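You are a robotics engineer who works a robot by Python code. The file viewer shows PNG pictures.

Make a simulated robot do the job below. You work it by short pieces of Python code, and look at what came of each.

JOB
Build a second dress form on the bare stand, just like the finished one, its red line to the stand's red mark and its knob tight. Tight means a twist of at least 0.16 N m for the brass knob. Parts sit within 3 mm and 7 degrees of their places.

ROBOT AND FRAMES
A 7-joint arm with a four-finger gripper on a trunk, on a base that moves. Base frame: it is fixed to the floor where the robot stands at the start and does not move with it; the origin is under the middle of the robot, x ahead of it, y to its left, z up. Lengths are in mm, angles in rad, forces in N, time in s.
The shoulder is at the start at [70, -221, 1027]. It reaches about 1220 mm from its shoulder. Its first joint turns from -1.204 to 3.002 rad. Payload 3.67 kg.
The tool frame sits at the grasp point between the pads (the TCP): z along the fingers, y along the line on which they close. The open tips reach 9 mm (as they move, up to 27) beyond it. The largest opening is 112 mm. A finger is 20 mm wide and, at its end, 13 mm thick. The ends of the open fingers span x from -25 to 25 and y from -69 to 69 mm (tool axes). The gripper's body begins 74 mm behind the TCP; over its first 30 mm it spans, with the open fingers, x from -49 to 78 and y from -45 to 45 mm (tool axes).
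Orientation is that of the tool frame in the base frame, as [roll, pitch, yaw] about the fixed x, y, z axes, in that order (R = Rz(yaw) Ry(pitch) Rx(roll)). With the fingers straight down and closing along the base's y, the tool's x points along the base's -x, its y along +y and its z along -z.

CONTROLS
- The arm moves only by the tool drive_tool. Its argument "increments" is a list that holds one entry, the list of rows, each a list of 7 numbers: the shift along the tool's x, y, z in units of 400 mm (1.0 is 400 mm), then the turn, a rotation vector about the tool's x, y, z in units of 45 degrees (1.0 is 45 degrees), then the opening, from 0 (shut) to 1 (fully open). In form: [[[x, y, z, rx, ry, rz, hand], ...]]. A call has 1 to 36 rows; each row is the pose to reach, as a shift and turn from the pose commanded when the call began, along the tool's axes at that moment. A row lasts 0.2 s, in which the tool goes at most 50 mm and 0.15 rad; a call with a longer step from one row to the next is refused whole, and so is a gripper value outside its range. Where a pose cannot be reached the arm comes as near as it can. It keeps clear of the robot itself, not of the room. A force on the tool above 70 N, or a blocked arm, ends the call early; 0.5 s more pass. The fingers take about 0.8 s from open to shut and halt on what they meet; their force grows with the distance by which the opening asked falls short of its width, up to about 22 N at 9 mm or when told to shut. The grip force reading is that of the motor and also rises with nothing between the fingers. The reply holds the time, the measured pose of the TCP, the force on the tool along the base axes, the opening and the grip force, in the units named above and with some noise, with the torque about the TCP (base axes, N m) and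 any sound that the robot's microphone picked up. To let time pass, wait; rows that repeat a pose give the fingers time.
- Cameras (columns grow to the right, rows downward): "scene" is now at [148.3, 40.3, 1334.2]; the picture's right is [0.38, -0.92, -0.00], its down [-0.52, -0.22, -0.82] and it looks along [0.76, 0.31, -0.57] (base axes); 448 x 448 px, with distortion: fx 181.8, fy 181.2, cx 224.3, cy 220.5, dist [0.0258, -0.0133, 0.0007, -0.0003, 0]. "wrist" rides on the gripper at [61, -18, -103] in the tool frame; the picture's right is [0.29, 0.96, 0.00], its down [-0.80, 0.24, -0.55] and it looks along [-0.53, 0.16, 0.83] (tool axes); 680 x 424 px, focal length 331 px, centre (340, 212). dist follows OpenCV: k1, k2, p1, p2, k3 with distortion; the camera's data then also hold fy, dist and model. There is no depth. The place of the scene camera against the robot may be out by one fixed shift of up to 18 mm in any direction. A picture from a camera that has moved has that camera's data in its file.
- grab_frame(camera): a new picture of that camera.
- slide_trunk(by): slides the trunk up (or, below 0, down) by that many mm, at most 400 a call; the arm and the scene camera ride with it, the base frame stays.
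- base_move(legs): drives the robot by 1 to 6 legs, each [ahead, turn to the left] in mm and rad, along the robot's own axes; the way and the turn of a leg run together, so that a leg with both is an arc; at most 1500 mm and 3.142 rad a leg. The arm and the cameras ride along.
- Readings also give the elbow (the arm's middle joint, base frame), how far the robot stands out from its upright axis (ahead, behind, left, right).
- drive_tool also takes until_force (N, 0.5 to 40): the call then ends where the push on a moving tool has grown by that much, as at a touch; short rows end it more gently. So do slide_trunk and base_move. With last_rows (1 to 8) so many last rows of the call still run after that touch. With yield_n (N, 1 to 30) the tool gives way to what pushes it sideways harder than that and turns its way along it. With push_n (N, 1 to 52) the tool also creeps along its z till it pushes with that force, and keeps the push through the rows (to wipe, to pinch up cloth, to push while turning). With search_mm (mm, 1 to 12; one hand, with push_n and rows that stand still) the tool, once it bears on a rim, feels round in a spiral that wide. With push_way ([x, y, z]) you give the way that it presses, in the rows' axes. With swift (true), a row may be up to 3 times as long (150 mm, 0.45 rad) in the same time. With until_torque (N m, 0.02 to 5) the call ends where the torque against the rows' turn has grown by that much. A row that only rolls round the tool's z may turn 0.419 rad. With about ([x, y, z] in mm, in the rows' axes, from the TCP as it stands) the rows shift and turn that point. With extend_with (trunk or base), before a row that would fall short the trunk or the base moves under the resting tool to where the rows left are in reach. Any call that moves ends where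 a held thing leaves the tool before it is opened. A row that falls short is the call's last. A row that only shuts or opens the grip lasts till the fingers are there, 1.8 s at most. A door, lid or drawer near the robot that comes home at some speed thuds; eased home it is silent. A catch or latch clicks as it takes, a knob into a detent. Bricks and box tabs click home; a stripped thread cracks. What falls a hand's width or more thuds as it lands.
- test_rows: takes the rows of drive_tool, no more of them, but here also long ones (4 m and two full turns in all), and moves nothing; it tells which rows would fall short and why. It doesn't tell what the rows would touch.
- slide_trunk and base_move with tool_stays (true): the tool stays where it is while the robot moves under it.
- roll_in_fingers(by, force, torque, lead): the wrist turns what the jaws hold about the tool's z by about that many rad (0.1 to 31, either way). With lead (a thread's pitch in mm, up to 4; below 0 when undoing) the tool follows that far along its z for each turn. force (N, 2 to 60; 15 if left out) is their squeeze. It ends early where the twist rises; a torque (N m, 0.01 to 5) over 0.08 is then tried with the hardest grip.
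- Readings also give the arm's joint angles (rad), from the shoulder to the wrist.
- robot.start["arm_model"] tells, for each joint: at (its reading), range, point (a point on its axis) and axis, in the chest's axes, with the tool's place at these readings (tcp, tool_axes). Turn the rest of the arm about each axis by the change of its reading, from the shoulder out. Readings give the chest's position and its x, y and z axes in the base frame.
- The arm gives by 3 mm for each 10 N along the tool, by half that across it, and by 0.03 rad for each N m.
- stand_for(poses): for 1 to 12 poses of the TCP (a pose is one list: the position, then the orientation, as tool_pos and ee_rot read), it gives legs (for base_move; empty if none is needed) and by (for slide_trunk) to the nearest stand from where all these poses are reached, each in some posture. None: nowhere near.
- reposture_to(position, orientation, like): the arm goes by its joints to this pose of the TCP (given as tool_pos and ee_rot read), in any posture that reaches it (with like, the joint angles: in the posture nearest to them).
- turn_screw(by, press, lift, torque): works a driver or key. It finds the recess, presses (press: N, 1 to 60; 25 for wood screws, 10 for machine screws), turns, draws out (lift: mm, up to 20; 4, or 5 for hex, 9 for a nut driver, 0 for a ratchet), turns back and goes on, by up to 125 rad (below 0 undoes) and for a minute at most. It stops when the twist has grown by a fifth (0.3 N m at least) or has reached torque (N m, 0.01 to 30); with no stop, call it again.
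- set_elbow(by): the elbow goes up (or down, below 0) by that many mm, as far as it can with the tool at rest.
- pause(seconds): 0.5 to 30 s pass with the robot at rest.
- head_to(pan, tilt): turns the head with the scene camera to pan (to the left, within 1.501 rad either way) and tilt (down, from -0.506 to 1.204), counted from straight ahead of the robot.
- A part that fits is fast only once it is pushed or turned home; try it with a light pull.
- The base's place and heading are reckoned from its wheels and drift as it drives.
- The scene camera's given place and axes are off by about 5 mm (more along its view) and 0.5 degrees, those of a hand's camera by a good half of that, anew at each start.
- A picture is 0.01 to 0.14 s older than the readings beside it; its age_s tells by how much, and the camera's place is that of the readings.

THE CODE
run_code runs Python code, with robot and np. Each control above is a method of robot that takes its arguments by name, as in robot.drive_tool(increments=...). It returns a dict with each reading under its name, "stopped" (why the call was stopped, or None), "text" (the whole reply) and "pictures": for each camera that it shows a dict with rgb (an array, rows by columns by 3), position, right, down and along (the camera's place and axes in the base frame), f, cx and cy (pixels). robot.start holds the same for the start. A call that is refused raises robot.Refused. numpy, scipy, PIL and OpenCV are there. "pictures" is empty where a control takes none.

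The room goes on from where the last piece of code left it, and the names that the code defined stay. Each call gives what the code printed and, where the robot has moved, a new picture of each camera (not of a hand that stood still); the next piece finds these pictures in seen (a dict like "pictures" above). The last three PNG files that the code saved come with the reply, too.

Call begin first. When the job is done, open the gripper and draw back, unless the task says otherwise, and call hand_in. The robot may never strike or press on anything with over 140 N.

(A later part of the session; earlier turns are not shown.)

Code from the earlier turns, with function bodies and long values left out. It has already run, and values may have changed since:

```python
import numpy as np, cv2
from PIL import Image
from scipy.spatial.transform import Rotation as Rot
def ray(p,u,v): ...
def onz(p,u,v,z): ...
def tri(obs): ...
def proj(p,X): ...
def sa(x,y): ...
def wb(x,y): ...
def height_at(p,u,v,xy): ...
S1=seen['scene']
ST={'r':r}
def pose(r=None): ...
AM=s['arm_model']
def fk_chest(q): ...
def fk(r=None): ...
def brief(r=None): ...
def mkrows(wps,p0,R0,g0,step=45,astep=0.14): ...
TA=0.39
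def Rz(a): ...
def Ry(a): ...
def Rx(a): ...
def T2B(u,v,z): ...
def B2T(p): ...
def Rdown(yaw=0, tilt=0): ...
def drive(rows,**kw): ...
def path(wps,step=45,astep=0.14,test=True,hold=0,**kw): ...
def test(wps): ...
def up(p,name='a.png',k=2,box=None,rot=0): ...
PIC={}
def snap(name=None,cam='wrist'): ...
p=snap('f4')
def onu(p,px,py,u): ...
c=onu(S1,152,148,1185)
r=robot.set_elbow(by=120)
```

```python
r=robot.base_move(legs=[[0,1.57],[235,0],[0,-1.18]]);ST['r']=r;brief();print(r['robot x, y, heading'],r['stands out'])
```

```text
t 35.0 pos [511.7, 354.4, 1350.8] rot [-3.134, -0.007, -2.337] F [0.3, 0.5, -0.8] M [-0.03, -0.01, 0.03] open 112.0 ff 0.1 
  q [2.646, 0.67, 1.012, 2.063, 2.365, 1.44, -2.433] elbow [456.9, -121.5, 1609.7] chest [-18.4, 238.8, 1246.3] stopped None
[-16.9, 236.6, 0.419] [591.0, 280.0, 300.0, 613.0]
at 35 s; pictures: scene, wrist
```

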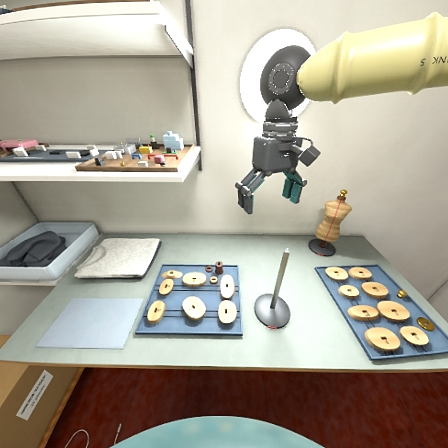

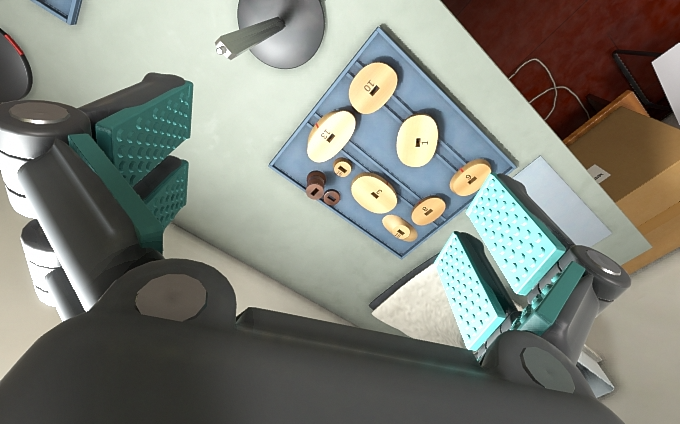

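```python
def segdist(a,b,c,d):
    t=np.linspace(0,1,40)[:,None];P=a+(b-a)*t;Q=c+(d-c)*t
    return np.min(np.linalg.norm(P[:,None]-Q[None],axis=2))
POST=np.array([640.,39.])
def clear(r=None):
    pts,tcp,Rt=fk(r);pts=[B2T(x) for x in pts];tcp=B2T(tcp)
    a=np.array([*POST,840]);b=np.array([*POST,1170])
    sh,el,wr=pts[1],pts[3],pts[5]
    print('  T: tcp',B2T(pose(r)[0]),'elbow',el,'wrist',wr,'post dist upper %.0f fore %.0f hand %.0f'%(segdist(sh,el,a,b),segdist(el,wr,a,b),segdist(wr,tcp,a,b)))
clear()
path([(T2B(560,360,1330),Rdown(0.1)),(T2B(590,360,1060),Rdown(0.1))]);brief();clear()
p=snap('l1');up(p,'a.png',3,(150,0,560,330),180)
```

```text
T: tcp [ 608.01  133.25 1350.8 ] elbow [ 378.49 -283.74 1612.6 ] wrist [ 609.67  136.48 1571.29] post dist upper 476 fore 413 hand 206
t 38.6 pos [408.1, 557.9, 1061.4] rot [3.14, 0.001, -2.652] F [0.1, -0.1, -0.4] M [0.01, -0.01, -0.02] open 112.0 ff 0.1 
  q [2.316, 0.119, 0.934, 2.091, 2.129, 0.85, -1.703] elbow [510.2, 197.3, 1585.9] chest [-18.3, 237.0, 1248.2] stopped None
   ["joints allow a turn about the tool's z of: [5.236, -1.396]"]
  T: tcp [ 589.56  360.85 1061.4 ] elbow [ 547.15  -14.06 1584.76] wrist [ 590.96  359.08 1283.74] post dist upper 379 fore 297 hand 324
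at 39 s; pictures: scene, wrist, a.png
```

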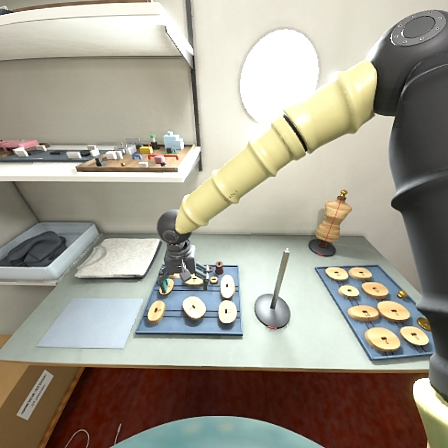

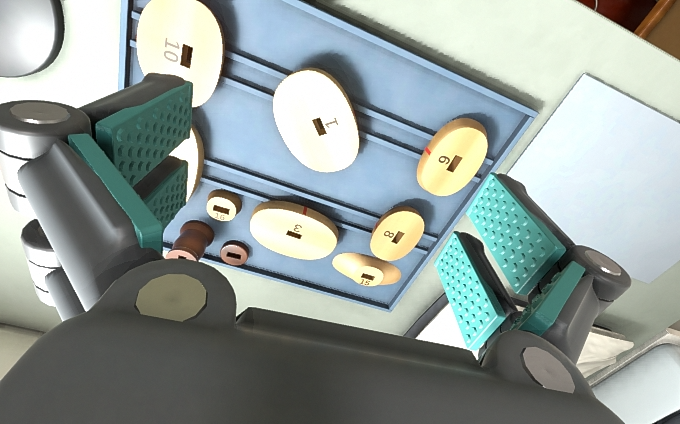

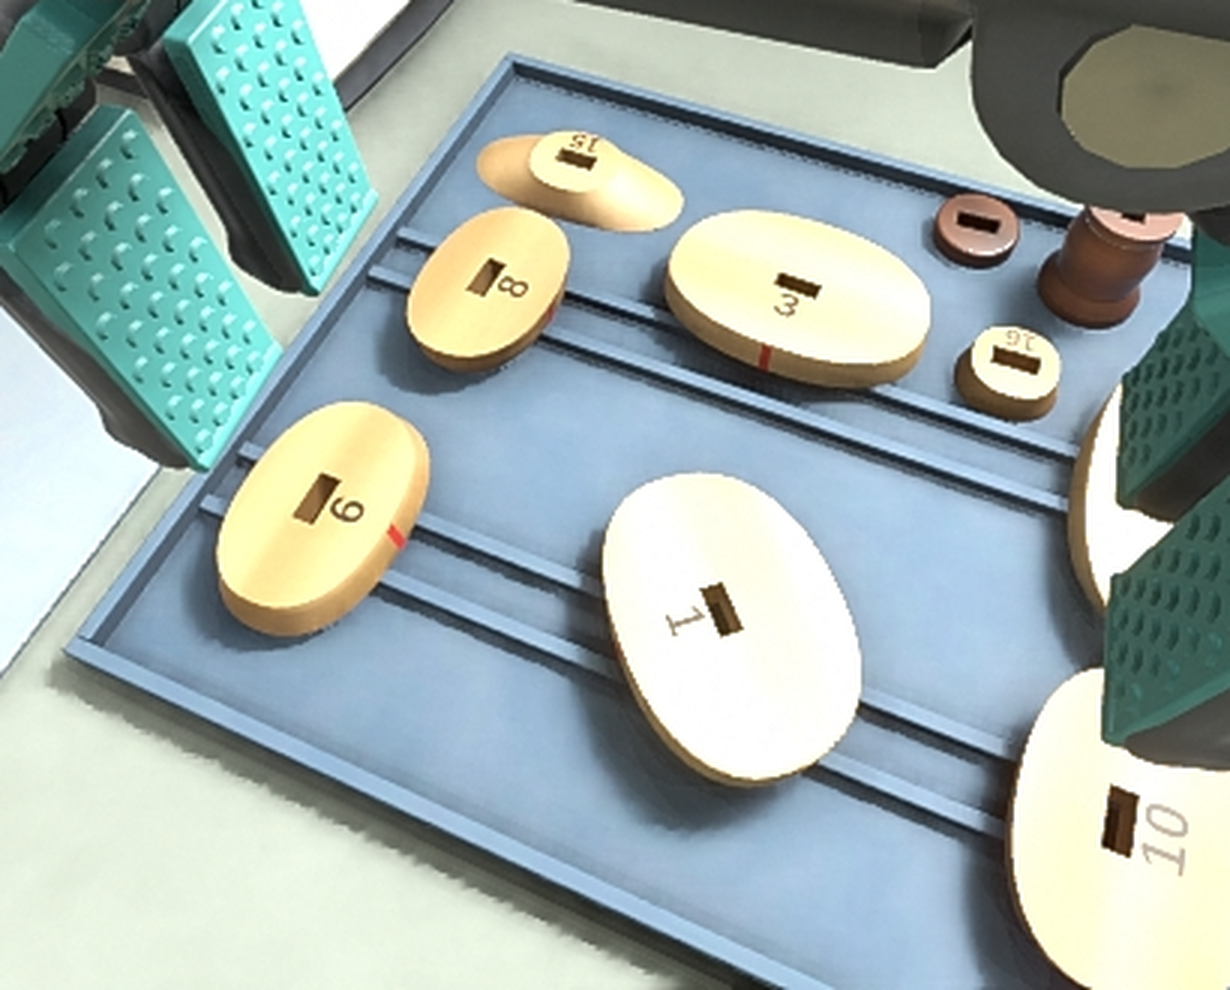

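```python
def camrel(p,tp=None):
    P,R=tp or p['tool']
    Rc=np.stack([p['right'],p['down'],p['along']],1)
    return R.T@(p['position']-P),R.T@Rc
for i in range(4):
    ST['r']=robot.pause(seconds=0.5);p=snap();a,b=camrel(p)
    print(ST['r']['tool_pos'],ST['r']['ee_rot'],ST['r']['wrist_force'],p['position'],p['along'].round(4).tolist(),a,b[:,2].round(4).tolist(),p['f'])
def rect(p,z,u0,u1,v0,v1,res=0.5):
    # top view, table frame: up=+u, left=+v
    us=np.arange(u1,u0,-res);vs=np.arange(v1,v0,-res)
    UU,VV=np.meshgrid(us,vs,indexing='ij')
    X=np.stack([UU.ravel(),VV.ravel(),np.full(UU.size,z)],1)@Rz(TA).T
    px=proj(p,X).reshape(*UU.shape,2).astype(np.float32)
    return cv2.remap(p['rgb'],px[...,0],px[...,1],cv2.INTER_CUBIC)
path([(T2B(690,330,1030),Rdown(0.1,0.25))]);brief();clear()
ST['r']=robot.pause(seconds=0.5);p=snap('l2');up(p,'a.png',3,(150,0,560,330),180)
```

```text
[409.7, 557.1, 1060.8] [3.14, -0.001, -2.652] [0.4, -0.2, 0.3] [ 365.   511.4 1162.2] [0.3932, 0.3915, -0.832] [  61.04  -19.15 -101.37] [-0.5319, 0.1593, 0.8317] 331.1
[409.6, 557.1, 1060.8] [3.14, -0.001, -2.652] [0.3, -0.2, 0.0] [ 364.9  511.5 1162.2] [0.3932, 0.3915, -0.8319] [  60.99  -19.06 -101.37] [-0.5319, 0.1593, 0.8316] 331.1
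[409.6, 557.1, 1060.8] [3.14, -0.001, -2.652] [-1.3, -0.2, 0.5] [ 364.9  511.4 1162.2] [0.3932, 0.3915, -0.8319] [  61.04  -19.15 -101.37] [-0.5319, 0.1593, 0.8316] 331.1
[409.6, 557.1, 1060.8] [3.14, -0.001, -2.652] [-0.4, -0.1, 0.4] [ 364.9  511.5 1162.2] [0.3933, 0.3915, -0.8319] [  60.99  -19.06 -101.37] [-0.532, 0.1592, 0.8316] 331.1
t 41.8 pos [514.7, 567.3, 1031.8] rot [3.139, -0.255, -2.647] F [0.2, -0.5, 0.0] M [-0.01, -0.05, 0.03] open 112.0 ff 0.0 
  q [2.093, 0.209, 0.935, 1.792, 2.302, 1.119, -2.065] elbow [585.7, 174.6, 1481.9] chest [-18.7, 236.7, 1248.0] stopped None
   ["joints allow a turn about the tool's z of: [5.411, -1.047]"]
  T: tcp [ 691.73  329.02 1031.8 ] elbow [ 608.08  -58.89 1486.42] wrist [ 747.65  334.81 1247.08] post dist upper 307 fore 223 hand 295
at 42 s; pictures: scene, wrist, a.png
```

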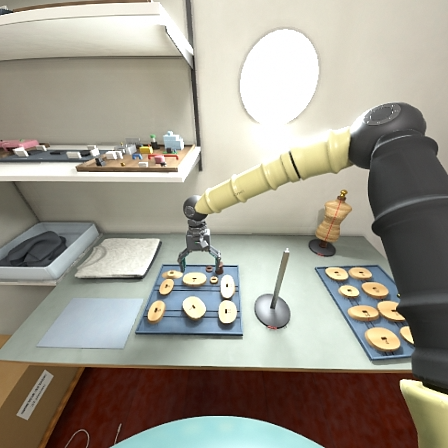

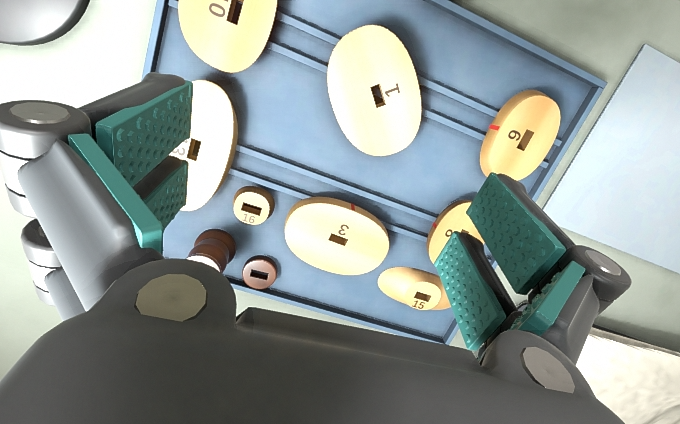

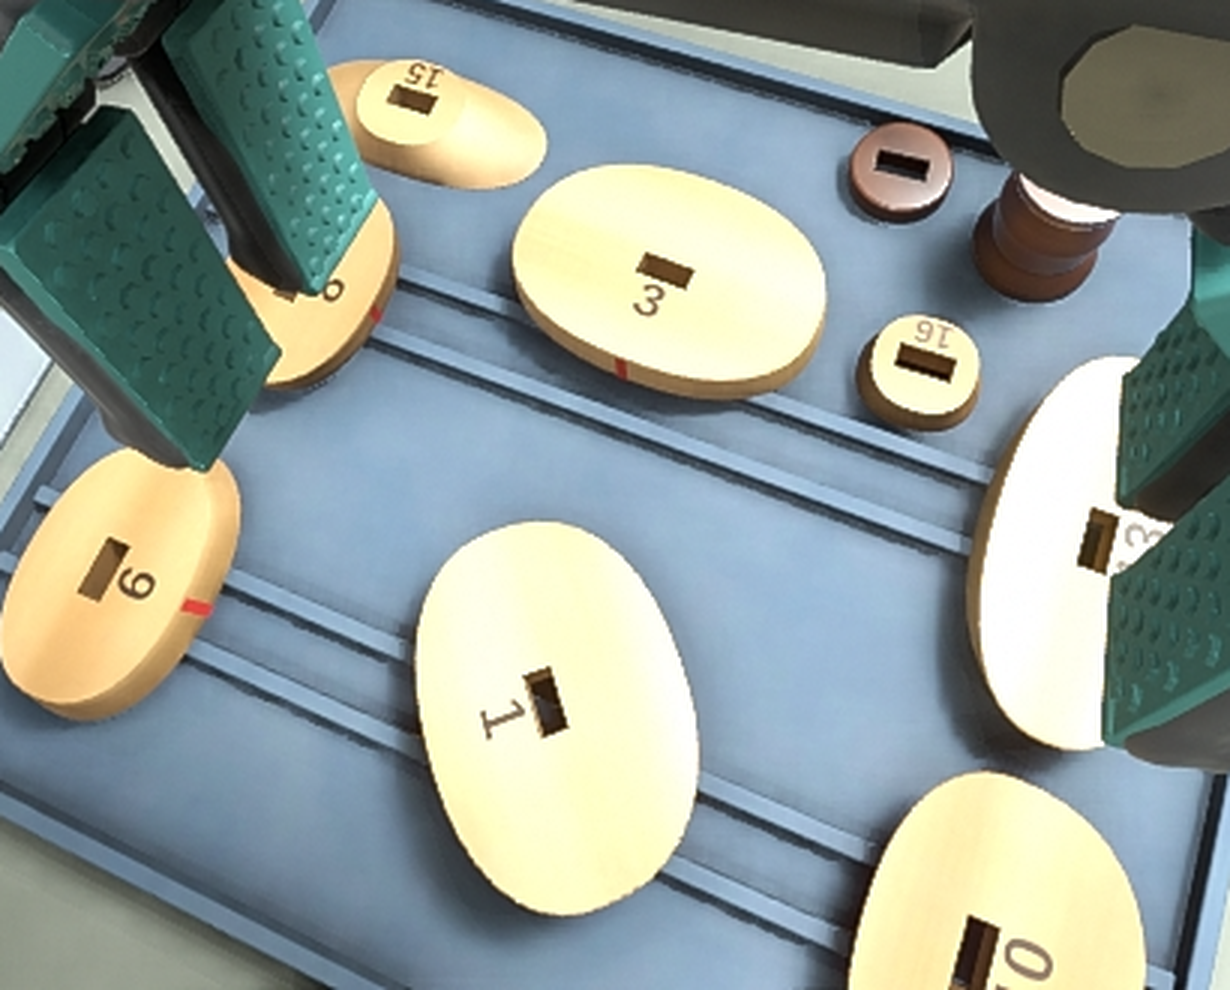

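```python
QL=np.array(AM['range'])
def ik(q,P,R,r=None,it=60):
    r=r or ST['r'];C=np.array(r['chest axes']).T;c=np.array(r['chest position'])
    Pc=C.T@(P-c);Rc=C.T@R;q=np.array(q,float)
    for _ in range(it):
        pts,tcp,Rt=fk_chest(q)
        e=np.r_[(Pc-tcp)/300,Rot.from_matrix(Rc@Rt.T).as_rotvec()]
        if np.linalg.norm(e)<1e-3:break
        J=np.zeros((6,7));Rr=np.eye(3)
        for i in range(7):
            a0=np.array(AM['axis'][i]);a0=a0/np.linalg.norm(a0);a=Rr@a0
            J[:3,i]=np.cross(a,tcp-pts[i])/300;J[3:,i]=a
            Rr=Rr@Rot.from_rotvec(a0*(q[i]-AM['at'][i])).as_matrix()
        dq=J.T@np.linalg.solve(J@J.T+1e-4*np.eye(6),e)
        q=np.clip(q+dq*min(1,0.3/np.abs(dq).max()),QL[:,0],QL[:,1])
    return q,np.linalg.norm(e),[B2T(C@x+c) for x in pts],B2T(C@tcp+c)
def predict(wps,q=None,start=None,verbose=True):
    pa,Ra=start or pose();q=np.array(ST['r']['joint angles'] if q is None else q)
    a=np.array([*POST,840]);b=np.array([*POST,1170]);worst=[1e9,1e9,1e9]
    for w in wps:
        pb,Rb=w[0],w[1];rv=Rot.from_matrix(Ra.T@Rb).as_rotvec()
        n=max(1,int(np.linalg.norm(pb-pa)/40),int(np.linalg.norm(rv)/0.15));em=0
        for k in range(1,n+1):
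            q,e,pts,tcp=ik(q,pa+(pb-pa)*k/n,Ra@Rot.from_rotvec(rv*k/n).as_matrix());em=max(em,e)
            ds=[segdist(pts[1],pts[3],a,b),segdist(pts[3],pts[5],a,b),segdist(pts[5],tcp,a,b)]
            worst=np.minimum(worst,ds)
        if verbose: print('  pred q',q,'err %.3f'%em,'elbow',pts[3].round(),'wrist',pts[5].round(),'min post dist',worst.round())
        pa,Ra=pb,Rb
    return q
H=np.pi/2
wps=[(T2B(740,300,1030),Rdown(-H,0.3)),(T2B(760,380,1020),Rdown(-H,0.7)),(T2B(760,330,1020),Rdown(-2*H+0.01,0.5))]
predict(wps)
```

```text
pred q [ 2.33  0.17  0.59  1.92  2.62  0.5  -0.78] err 0.000 elbow [ 546.  -48. 1580.] wrist [ 740.  235. 1242.] min post dist [310. 206. 231.]
  pred q [ 2.08  0.33  0.81  1.86  2.65  0.33 -0.93] err 0.000 elbow [ 603. -123. 1467.] wrist [ 760.  237. 1189.] min post dist [310. 152. 229.]
  pred q [ 2.62 -0.4   0.31  2.01  2.74  0.04  1.03] err 0.189 elbow [ 407.  228. 1642.] wrist [ 673.  296. 1246.] min post dist [310. 152. 217.]
at 42 s; pictures: none, as the robot has not moved
```

```python
def settle(P=None,R=None,n=1):
    ST['r']=robot.pause(seconds=0.5)
path([(T2B(740,270,1030),Rdown(-H,0.3))]);brief();clear();settle();p=snap('l3');up(p,'a.png',2)
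path([(T2B(690,440,1020),Rdown(-H,0.6))]);brief();clear();settle();p=snap('l4')
```

```text
t 45.2 pos [579.8, 529.7, 1029.1] rot [3.139, -0.297, 1.958] F [-0.4, -0.1, -0.8] M [-0.01, 0.0, 0.0] open 112.0 ff 0.0 
  q [2.309, 0.265, 0.62, 1.957, 2.459, 0.532, -0.686] elbow [540.4, 117.7, 1565.1] chest [-19.5, 237.6, 1245.8] stopped None
   ["joints allow a turn about the tool's z of: [4.014, -2.618]"]
  T: tcp [ 737.65  269.49 1029.1 ] elbow [ 547.18  -96.03 1565.56] wrist [ 736.3   205.16 1241.08] post dist upper 379 fore 182 hand 204
t 47.0 pos [470.6, 670.2, 1022.4] rot [-3.14, -0.603, 1.959] F [0.4, -0.3, -0.2] M [0.01, 0.0, -0.02] open 112.0 ff 0.1 
  q [2.168, 0.162, 0.806, 1.948, 2.435, 0.255, -0.536] elbow [563.0, 190.8, 1513.1] chest [-18.7, 238.5, 1246.0] stopped None
   ["joints allow a turn about the tool's z of: [3.84, -2.967]"]
  T: tcp [ 690.06  440.96 1022.4 ] elbow [ 593.39  -36.7  1515.87] wrist [ 689.76  316.93 1203.79] post dist upper 326 fore 210 hand 284
at 48 s; pictures: scene, wrist, a.png
```

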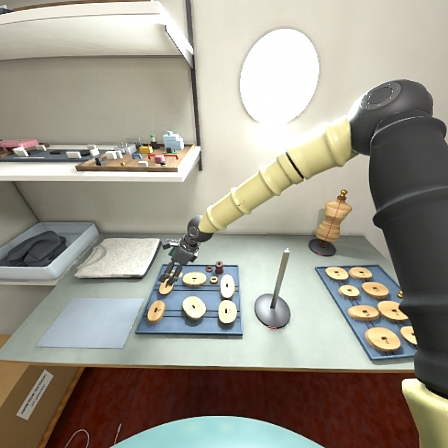

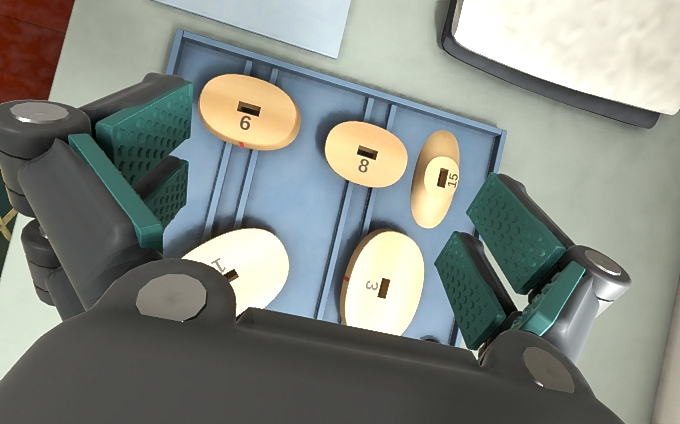

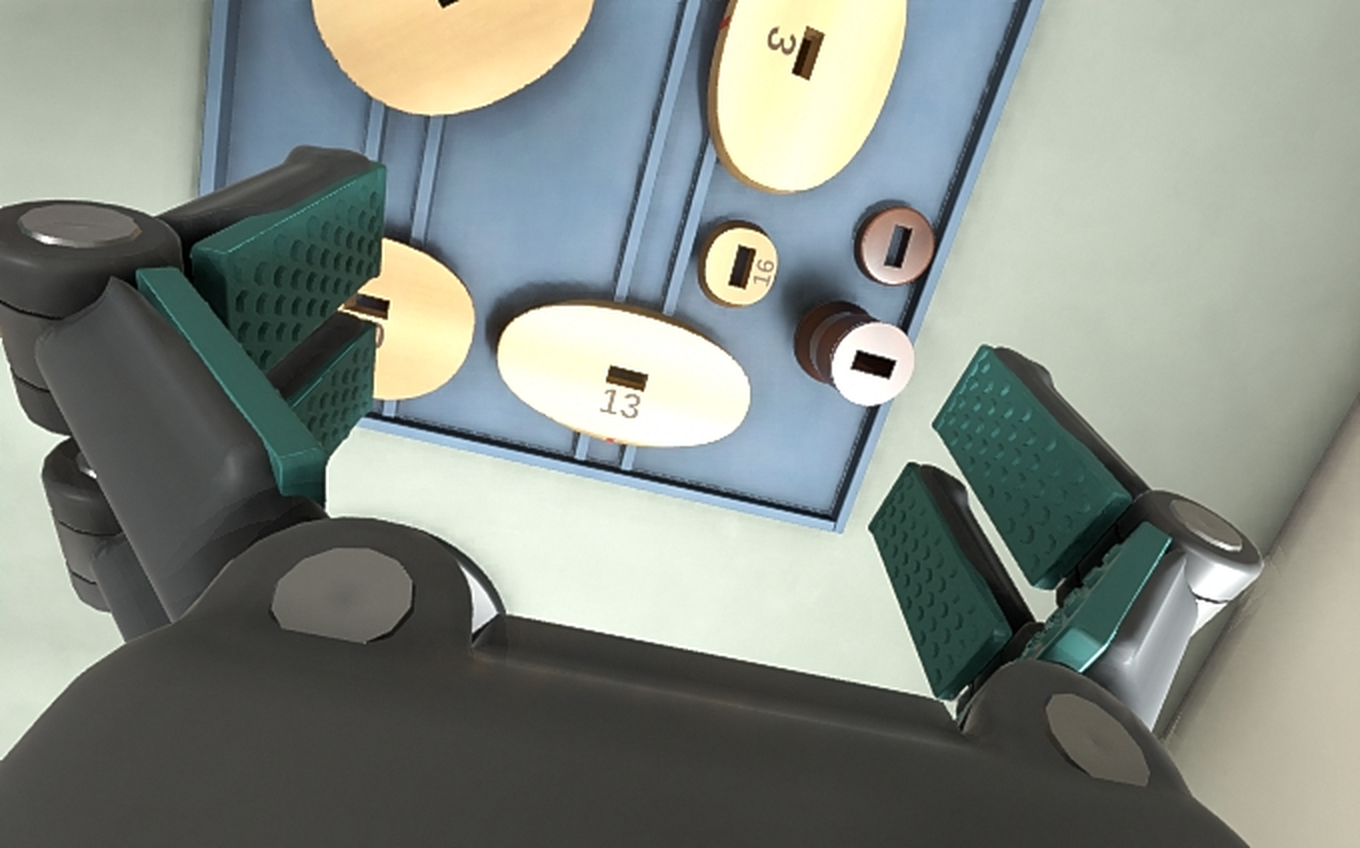

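```python
path([(T2B(690,380,1030),Rdown(-2.3,0.35))]);brief();clear();settle();p=snap('l5');up(p,'a.png',1)
path([(T2B(700,400,1010),Rdown(-0.8,0.0))]);clear();settle();p=snap('l6');up(p,'b.png',1)
path([(T2B(700,340,1010),Rdown(0.7,0.0))]);brief();clear();settle();p=snap('l7')
```

```text
t 49.9 pos [492.4, 614.7, 1028.4] rot [3.141, -0.346, 1.233] F [-0.1, 0.8, -0.1] M [-0.01, 0.02, 0.01] open 112.0 ff 0.0 
  q [2.499, -0.147, 0.565, 2.049, 2.403, 0.18, 0.398] elbow [399.4, 286.0, 1637.7] chest [-19.5, 237.7, 1248.3] stopped None
   ["joints allow a turn about the tool's z of: [2.967, -3.84]"]
  T: tcp [ 689.13  381.34 1028.4 ] elbow [ 476.91  113.23 1639.48] wrist [ 637.85  325.11 1238.27] post dist upper 427 fore 286 hand 294
  T: tcp [ 699.57  399.1  1010.7 ] elbow [ 597.26   20.47 1512.12] wrist [ 698.83  398.65 1232.12] post dist upper 317 fore 264 hand 365
t 56.3 pos [517.8, 580.0, 1007.9] rot [3.138, 0.0, -2.053] F [0.4, -0.5, -0.2] M [-0.03, 0.0, -0.01] open 112.0 ff 0.0 
  q [2.012, 0.262, 1.042, 1.897, 1.89, 1.075, -2.372] elbow [604.0, 159.1, 1447.4] chest [-19.1, 237.6, 1247.1] stopped None
   ["joints allow a turn about the tool's z of: [5.934, -0.698]"]
  T: tcp [ 699.43  339.59 1007.9 ] elbow [ 621.47  -82.65 1448.16] wrist [ 699.65  339.83 1230.98] post dist upper 283 fore 193 hand 307
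at 57 s; pictures: scene, wrist, a.png, b.png
```

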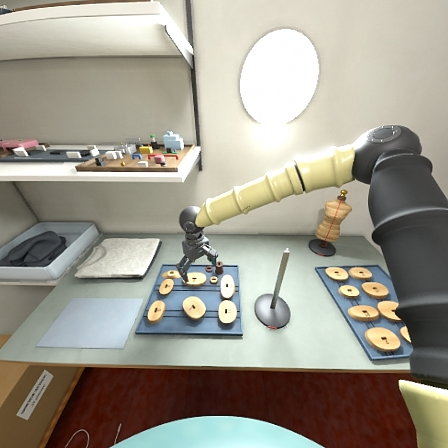

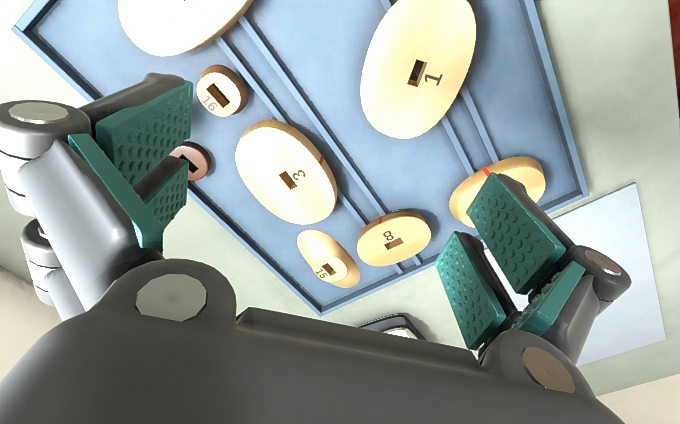

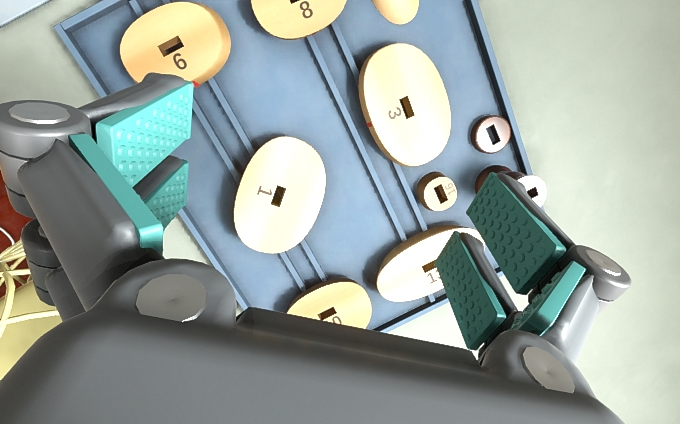

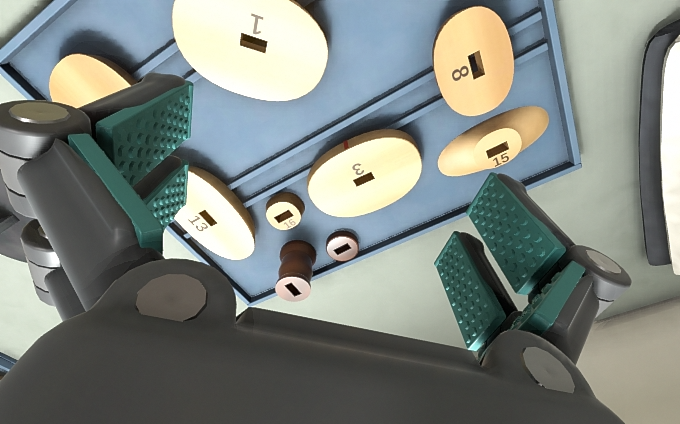

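```python
from scipy.optimize import least_squares
from scipy import ndimage as ndi
def hole(p,c,win=16,res=0.125,dbg=False):
    # c: table coords (u,v,z) guess. returns centre(table), long-axis angle from +v (ccw), L, W
    im=rect(p,c[2],c[0]-win,c[0]+win,c[1]-win,c[1]+win,res).astype(float)
    g=im[...,0]*0.6+im[...,1]*0.4
    n=g.shape[0];yy,xx=np.mgrid[:g.shape[0],:g.shape[1]]
    rr=np.hypot(yy-n/2,xx-n/2)*res
    top=np.percentile(g[rr<12],75);lo=np.percentile(g[rr<12],12)
    m=g<(top*0.55+lo*0.45)
    m=ndi.binary_opening(m,np.hypot(*np.mgrid[-9:10,-9:10])<=9.2)
    lab,k=ndi.label(m)
    best=None
    for i in range(1,k+1):
        a=(lab==i);cy,cx=ndi.center_of_mass(a);ar=a.sum()*res*res
        if 50<ar<260:
            d=np.hypot(cy-n/2,cx-n/2)
            if best is None or d<best[0]:best=(d,a)
    if best is None:return None
    a=ndi.binary_fill_holes(best[1]);ys,xs=np.nonzero(a)
    P=np.stack([c[0]+win-ys*res,c[1]+win-xs*res],1)
    (cu,cv_),(w,h),an=cv2.minAreaRect(P.astype(np.float32));an=np.radians(an)
    if w<h:w,h=h,w;an+=np.pi/2
    # refine with edge model
    Ug=c[0]+win-yy*res;Vg=c[1]+win-xx*res
    sel=ndi.binary_dilation(a,iterations=10)&~ndi.binary_erosion(a,iterations=8)
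    gn=np.clip((top-g)/(top-np.percentile(g[a],70)),0,1)[sel];U=Ug[sel];V=Vg[sel]
    def f(x):
        du=U-x[0];dv=V-x[1];s_=du*np.cos(x[2])+dv*np.sin(x[2]);t_=-du*np.sin(x[2])+dv*np.cos(x[2])
        return 1/(1+np.exp((abs(s_)-x[3]/2)/0.25))/(1+np.exp((abs(t_)-x[4]/2)/0.25))-gn
    o=least_squares(f,[cu,cv_,an,w,h],loss='soft_l1',f_scale=0.2);x=o.x
    ang=(x[2]-np.pi/2+np.pi/2)%np.pi-np.pi/2
    out=dict(c=np.array([x[0],x[1],c[2]]),ang=ang,L=x[3],W=x[4],rms=float(np.sqrt(np.mean(o.fun**2))))
    if dbg:
        d=im.astype(np.uint8).copy()
        e1=np.array([np.cos(x[2]),np.sin(x[2])]);e2=np.array([-e1[1],e1[0]])
        cs=[x[:2]+e1*x[3]/2*i+e2*x[4]/2*j for i,j in[(1,1),(1,-1),(-1,-1),(-1,1)]]
        cv2.polylines(d,[np.array([[(c[1]+win-q[1])/res,(c[0]+win-q[0])/res] for q in cs]).round().astype(np.int32)],True,(0,255,0),1)
        out['img']=d
    return out
man={'1':{'l1':(320,126),'l2':(378,95),'l5':(278,196),'l6':(253,42),'l7':(416,73)},
'3':{'l1':(294,234),'l2':(338,239),'l3':(404,27),'l4':(384,288),'l5':(407,107),'l6':(363,178),'l7':(288,180)},
'6':{'l1':(454,164),'l2':(525,140),'l4':(249,108),'l5':(171,46)},
'8':{'l1':(398,237),'l4':(367,153),'l6':(477,64),'l7':(393,244)},
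'15':{'l1':(368,277),'l2':(422,296),'l4':(442,178),'l6':(497,149),'l7':(331,265)},
'16':{'l1':(221,209),'l2':(251,209),'l3':(371,133),'l5':(440,193),'l6':(283,216),'l7':(219,95)},
'13':{'l3':(313,188),'l6':(208,218)},
'cap':{'l1':(234,255),'l2':(259,274),'l3':(449,123),'l5':(493,134),'l6':(344,249)},
'spool':{'l3':(436,182),'l6':(293,290)}}
HP={}
for k,o in man.items():
    X,e=tri([(PIC[n],*px) for n,px in o.items()]);HP[k]=B2T(X);print(k,HP[k],e)
OBS=[]
for k,o in man.items():
    for n,px in o.items():
        c=B2T(onz(PIC[n],*px,HP[k][2]));h=hole(PIC[n],c)
        if h is None: print(k,n,'none');continue
        q=proj(PIC[n],T2B(*h['c']))[0];OBS.append((k,n,q))
        print(k,n,h['c'],'%.1f'%np.degrees(h['ang']),'%.1f %.1f %.2f'%(h['L'],h['W'],h['rms']),q-px)
```

```text
1 [640.84 361.21 842.7 ] [2.3, 2.0, 4.7, 1.7, 3.2]
3 [780.21 380.79 840.51] [3.8, 2.8, 1.7, 3.2, 3.9, 1.6, 3.5]
6 [623.44 507.28 844.64] [4.1, 3.0, 3.4, 3.9]
8 [733.91 497.95 845.08] [3.0, 4.0, 1.1, 3.9]
15 [814.49 496.04 834.99] [3.3, 2.1, 4.3, 0.5, 0.9]
16 [780.46 290.58 837.86] [3.4, 3.0, 2.3, 5.1, 1.4, 2.7]
13 [740.04 231.95 850.82] [0.1, 0.1]
cap [851.52 319.38 829.99] [3.4, 2.8, 2.7, 4.1, 1.2]
spool [835.25 270.27 882.42] [0.4, 0.4]
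1 l1 [642.43 358.26 842.7 ] -46.2 17.5 8.1 0.11 [-0.98  0.38]
1 l2 [641.94 358.96 842.7 ] -47.9 18.2 8.0 0.12 [-0.63  0.62]
1 l5 [638.13 365.22 842.7 ] -47.2 18.7 8.3 0.10 [-0.06 -0.18]
1 l6 [639.78 360.03 842.7 ] -46.0 18.9 8.4 0.12 [0.04 0.75]
1 l7 [643.61 362.5  842.7 ] -48.7 18.3 8.6 0.21 [ 0.4  -0.01]
3 l1 [782.17 376.9  840.51] -1.9 18.1 7.1 0.10 [-0.42  0.37]
3 l2 [781.98 378.24 840.51] -1.8 18.2 8.0 0.08 [-0.29  0.22]
3 l3 [778.46 382.36 840.51] -1.9 18.4 8.3 0.09 [-0.48 -0.64]
3 l4 [776.8  382.74 840.51] -1.3 18.4 8.0 0.09 [-0.62 -0.12]
3 l5 [778.62 384.78 840.51] -1.7 18.4 8.1 0.10 [-0.5   0.04]
3 l6 [780.2  379.46 840.51] -1.7 18.5 7.8 0.08 [0.4  0.86]
3 l7 [784.25 381.72 840.51] -2.2 18.3 7.9 0.10 [-0.36  0.02]
6 l1 [625.26 503.14 844.64] -89.6 18.6 8.6 0.07 [-0.21 -0.57]
6 l2 [625.19 504.1  844.64] -89.9 18.7 8.6 0.07 [-0.16 -0.22]
6 l4 [620.27 508.73 844.64] -89.7 18.8 8.7 0.09 [-0.44  0.52]
6 l5 [621.33 511.39 844.64] -89.7 18.8 8.8 0.11 [-0.52 -0.13]
8 l1 [734.78 494.09 845.08] 87.2 18.4 8.5 0.09 [-0.71  0.14]
8 l4 [730.04 500.22 845.08] 87.9 18.5 8.6 0.08 [-0.04 -0.67]
8 l6 [733.24 497.69 845.08] 87.3 18.6 8.7 0.10 [-1.04  0.91]
8 l7 [737.27 498.77 845.08] 87.4 18.6 8.5 0.11 [ 0.28 -0.63]
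15 l1 [817.2  493.35 834.99] 0.6 17.9 8.1 0.13 [-0.6  -0.56]
15 l2 [816.61 495.29 834.99] 0.6 18.4 8.6 0.09 [0.12 0.28]
15 l4 [810.91 499.07 834.99] 0.7 18.4 8.5 0.09 [ 0.22 -0.55]
15 l6 [815.06 496.41 834.99] 0.7 18.5 8.5 0.07 [-0.06  0.6 ]
15 l7 [819.08 499.17 834.99] 0.4 17.9 8.4 0.11 [-2.38  3.92]
16 l1 [781.34 286.96 837.86] 1.9 18.2 8.0 0.12 [-0.19  0.29]
16 l2 [781.94 287.89 837.86] 1.7 18.4 8.4 0.08 [ 0.03 -0.37]
16 l3 [778.63 292.1  837.86] 1.7 18.3 8.4 0.07 [-0.34  0.19]
16 l5 [778.64 294.98 837.86] 1.6 18.1 8.3 0.08 [0.48 0.63]
16 l6 [779.8  289.61 837.86] 1.5 18.3 8.3 0.07 [0.24 0.1 ]
16 l7 [784.05 291.03 837.86] 1.7 18.4 8.4 0.09 [-1.06  0.17]
13 l3 [740.29 231.35 850.82] -89.6 17.9 8.2 0.09 [0.06 0.72]
13 l6 [739.57 231.76 850.82] 89.8 17.7 7.8 0.07 [-0.42 -0.24]
cap l1 [853.65 315.46 829.99] 3.6 18.4 8.5 0.13 [-0.59  0.2 ]
cap l2 [853.41 316.75 829.99] 4.1 18.4 8.6 0.09 [-0.23  0.38]
cap l3 [849.24 321.19 829.99] 3.5 18.8 8.8 0.10 [-0.25 -0.01]
cap l5 [849.75 323.22 829.99] 3.9 18.4 8.5 0.08 [-0.08  0.33]
cap l6 [851.5  317.41 829.99] 3.7 18.3 8.2 0.07 [-2.09 -0.26]
spool l3 [835.08 270.25 882.42] -89.7 17.7 8.1 0.06 [ 0.32 -0.14]
spool l6 [834.54 270.66 882.42] -89.4 17.5 7.9 0.07 [-0.41 -0.77]
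at 57 s; pictures: none, as the robot has not moved
```

```python
def corr(p,x):
    q=dict(p);Rc=np.stack([p['right'],p['down'],p['along']],1)
    q['position']=p['position']+Rc@x[:3]
    Rn=Rc@Rot.from_rotvec(x[3:6]).as_matrix()
    q['right'],q['down'],q['along']=Rn.T
    q['f']=p['f']*(1+x[6]);return q
def bundle(OBS,HP,pf=0.003):
    keys=sorted({k for k,_,_ in OBS})
    def f(x):
        out=[];C={}
        for k,n,q in OBS:
            if n not in C:C[n]=corr(PIC[n],x[:7])
            i=keys.index(k);out+=list((proj(C[n],T2B(*x[7+3*i:10+3*i]))[0]-q)/0.4)
        return np.r_[out,x[:3]/3,x[3:6]/0.008,x[6]/pf]
    x0=np.r_[np.zeros(7),np.concatenate([HP[k] for k in keys])]
    o=least_squares(f,x0,loss='soft_l1',x_scale=np.r_[1,1,1,.003,.003,.003,.003,np.ones(3*len(keys))])
    sd=np.sqrt(np.diag(np.linalg.inv(o.jac.T@o.jac)))
    print('cam',o.x[:3],(o.x[3:7]*1000),'sd',sd[:3],sd[3:7]*1000,'rms px',0.4*np.sqrt(np.mean(o.fun[:-7]**2)))
    return o.x[:7],{k:o.x[7+3*i:10+3*i] for i,k in enumerate(keys)},o.fun[:-7].reshape(-1,2)*0.4
CX,HP2,res=bundle(OBS,HP)
for k,v in HP2.items():print(k,v)
for n in sorted({n for _,n,_ in OBS}): print(n,np.mean([r_ for (k,m,q),r_ in zip(OBS,res) if m==n],0))
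a,b=camrel(corr(PIC['l1'],CX));print(a,b.T.round(4).tolist())
```

```text
cam [-0.34 -2.86 -2.42] [-12.83  13.62  -4.23   1.06] sd [0.81 0.84 0.97] [2.51 2.27 1.58 2.93] rms px 0.3880217582473385
1 [641.23 362.52 845.25]
13 [744.55 230.41 846.66]
15 [813.01 498.76 841.93]
16 [782.15 292.67 839.38]
3 [780.93 382.71 843.61]
6 [623.51 508.24 845.71]
8 [732.91 500.   848.66]
cap [852.56 321.89 833.78]
spool [840.34 271.19 880.61]
l1 [0.37 0.19]
l2 [0.29 0.3 ]
l3 [ 0.28 -0.  ]
l4 [-0.01 -0.2 ]
l5 [-0.08  0.26]
l6 [-0.3  -0.13]
l7 [-0.55 -0.42]
[  63.66  -21.68 -101.63] [[0.2981, 0.9545, -0.0092], [-0.7893, 0.241, -0.5647], [-0.5367, 0.1756, 0.8253]]
at 57 s; pictures: none, as the robot has not moved
```

```python
def C(n): return corr(PIC[n],CX) if isinstance(n,str) else corr(n,CX)
wps=[(T2B(620,330,1280),Rdown(0,0)),(T2B(640,39,1290),Rdown(-H,0.5)),(T2B(640,30,1225),Rdown(-H,0.9))]
predict(wps)
path(wps[:1]);clear();path(wps[1:]);brief();clear();settle();p=snap('p1');up(p,'a.png',4,(220,60,460,300))
```

```text
pred q [ 2.4   0.34  1.19  1.94  2.3   1.3  -1.77] err 0.000 elbow [ 501. -124. 1609.] wrist [ 620.  330. 1502.] min post dist [306. 218. 296.]
  pred q [ 2.7   1.02  0.74  2.13  2.45  1.12 -0.78] err 0.000 elbow [ 311. -418. 1500.] wrist [ 640.  -67. 1484.] min post dist [306. 218. 120.]
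  pred q [ 2.52  1.26  0.76  2.18  2.57  0.91 -1.02] err 0.000 elbow [ 292. -475. 1380.] wrist [ 640. -143. 1363.] min post dist [306. 218.  56.]
  T: tcp [ 619.37  331.3  1285.  ] elbow [ 500.12 -122.79 1610.41] wrist [ 619.89  331.86 1506.85] post dist upper 419 fore 400 hand 315
t 63.0 pos [581.0, 271.6, 1222.0] rot [3.137, -0.899, 1.959] F [0.9, 0.0, 0.3] M [-0.04, 0.01, 0.04] open 112.0 ff 0.1 
  q [2.421, 1.288, 0.871, 2.19, 2.513, 0.922, -0.965] elbow [455.4, -334.4, 1361.5] chest [-18.9, 237.6, 1247.3] stopped None
   ["joints allow a turn about the tool's z of: [4.189, -2.094]"]
  T: tcp [ 640.63   30.32 1222.  ] elbow [ 294.87 -479.9  1360.71] wrist [ 638.49 -142.73 1361.  ] post dist upper 489 fore 264 hand 54
at 64 s; pictures: scene, wrist, a.png
```

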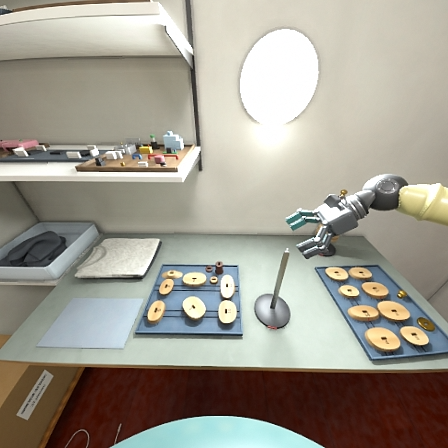

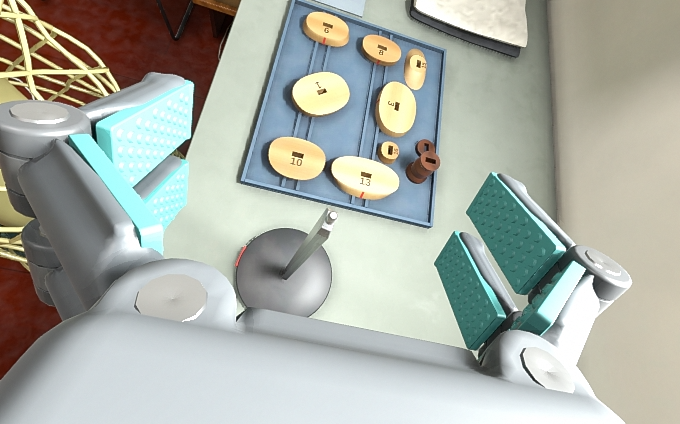

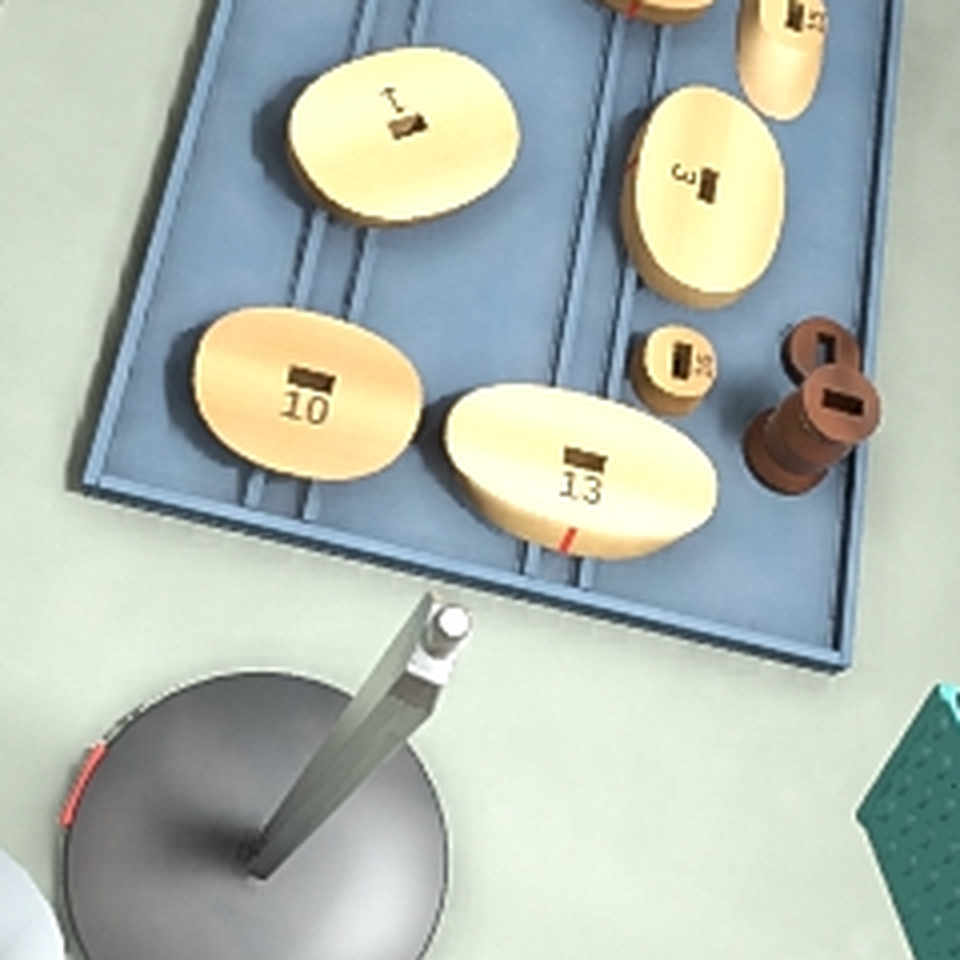

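```python
RW=Rdown(-H,0.9)
path([(T2B(665,-20,1215),RW)]);settle();p=snap('p2');up(p,'a.png',2,(150,0,490,300))
path([(T2B(610,60,1215),RW)]);settle();p=snap('p3');up(p,'b.png',2,(200,100,540,400))
```

```text
at 67 s; pictures: scene, wrist, a.png, b.png
```

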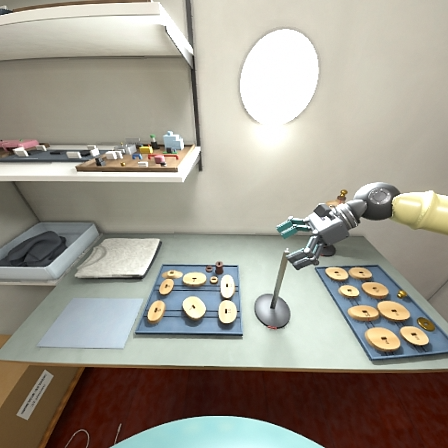

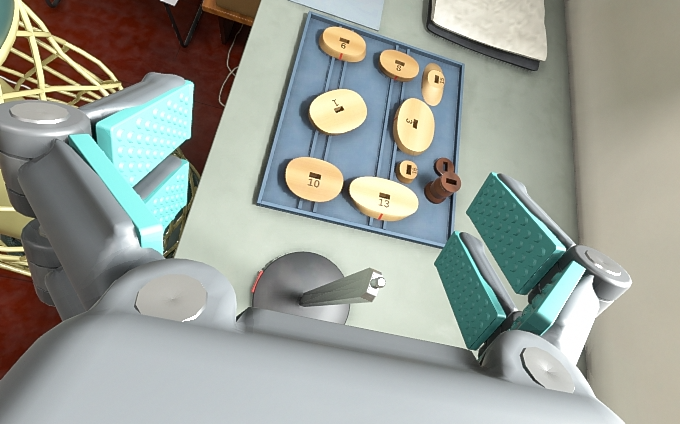

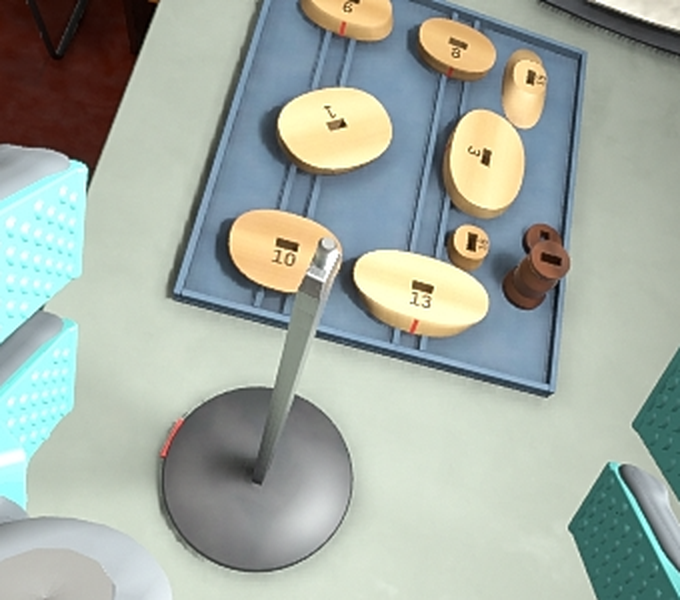

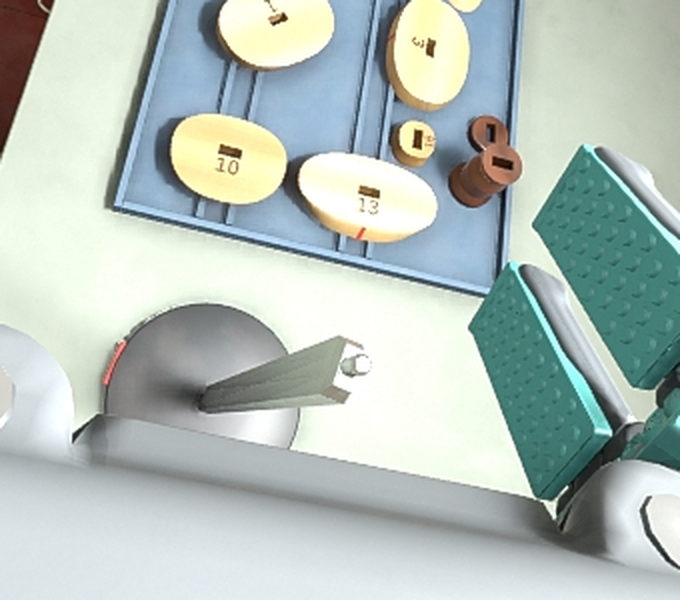

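```python
def crop(p,cx,cy,h=20,k=12):
    im=Image.fromarray(p['rgb']).crop((cx-h,cy-h,cx+h,cy+h)).resize((2*h*k,2*h*k),Image.BICUBIC)
    return np.array(im)
cs=[('p1',330,220),('p2',311,128),('p3',374,284)]
Image.fromarray(np.hstack([crop(PIC[n],x,y) for n,x,y in cs])).save('a.png')
X,e=tri([(C('p1'),332.6,215.2),(C('p2'),313.6,121.5),(C('p3'),380.8,282.0)]);print(B2T(X),e)
X,e=tri([(C('p1'),284.3,276.5),(C('p2'),279.3,239),(C('p3'),301,299.5)]);print(B2T(X),e)
```

```text
[ 650.26   44.48 1159.35] [0.5, 0.5, 0.1]
[653.17  40.95 817.28] [2.6, 1.3, 1.6]
at 67 s; pictures: a.png
```

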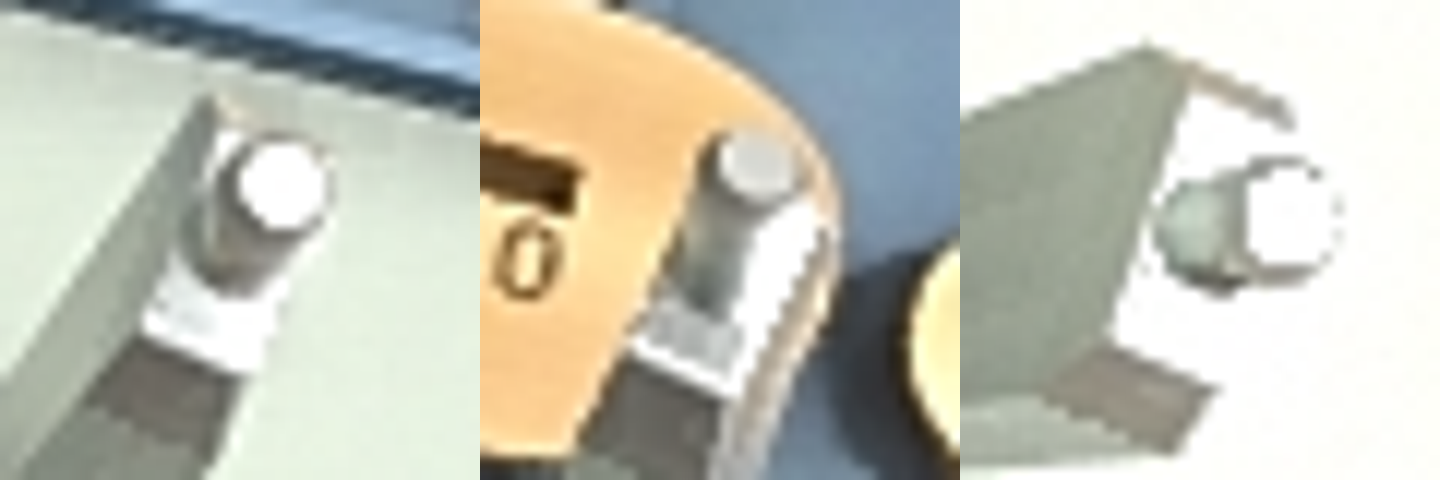

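```python
pts={'stud':{'p1':(333.1,214.8),'p2':(313.6,120.9),'p3':(381.1,281.75)},
'top nf':{'p1':(321.3,227.2),'p2':(303.1,136.8),'p3':(366,292)},
'top nb':{'p1':(329.9,230.75),'p2':(311.75,140.7),'p3':(375.2,295.8)},
'top ff':{'p1':(328,210.3),'p3':(372.7,270)},
'tap nf':{'p1':(316.3,233),'p2':(298.4,144.6),'p3':(360,296.2)},
'tap nb':{'p1':(327.4,237.7),'p3':(371.4,301.4)},
'tap ff':{'p1':(327,207.4),'p3':(369.2,267)}}
for k,o in pts.items():
    X,e=tri([(C(n),*px) for n,px in o.items()]);print(k,B2T(X),e)
# holes as seen from these high views
for n in ['p1','p2','p3']:
    for k in ['1','3','13','16','spool']:
        h=hole(C(n),HP2[k])
        if h: print(n,k,h['c']-HP2[k],'%.1f'%np.degrees(h['ang']))
im=np.hstack([rect(C(n),832,570,740,-45,125,0.35) for n in ['p1','p2']]);Image.fromarray(im).save('a.png')
```

```text
stud [ 650.27   44.58 1159.87] [0.4, 0.4, 0.2]
top nf [ 646.69   39.02 1148.38] [0.5, 0.5, 0.2]
top nb [ 652.24   38.09 1148.37] [0.5, 0.5, 0.2]
top ff [ 649.87   52.29 1142.39] [0.6, 0.6]
tap nf [ 645.32   36.52 1142.13] [0.5, 0.3, 0.3]
tap nb [ 652.83   35.26 1140.46] [0.2, 0.2]
tap ff [ 648.94   54.56 1139.25] [0.0, 0.0]
p1 1 [ 2.83 -3.36  0.  ] -51.2
p1 3 [ 3.06 -3.8   0.  ] -0.9
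p1 13 [ 1.99 -4.23  0.  ] -89.2
p1 16 [ 2.79 -3.73  0.  ] 2.3
p1 spool [ 3.25 -4.69  0.  ] -89.5
p2 1 [ 2.68 -2.46  0.  ] -52.8
p2 3 [ 2.68 -2.89  0.  ] -1.9
p2 13 [ 1.68 -3.14  0.  ] -89.9
p2 16 [ 2.34 -2.96  0.  ] 1.6
p2 spool [ 2.72 -4.    0.  ] -89.3
p3 1 [ 2.67 -3.46  0.  ] -48.8
p3 3 [ 2.71 -4.16  0.  ] -2.2
p3 13 [ 1.76 -4.19  0.  ] -89.2
p3 16 [ 2.39 -3.98  0.  ] 2.3
p3 spool [ 2.56 -4.83  0.  ] -89.3
at 67 s; pictures: a.png
```

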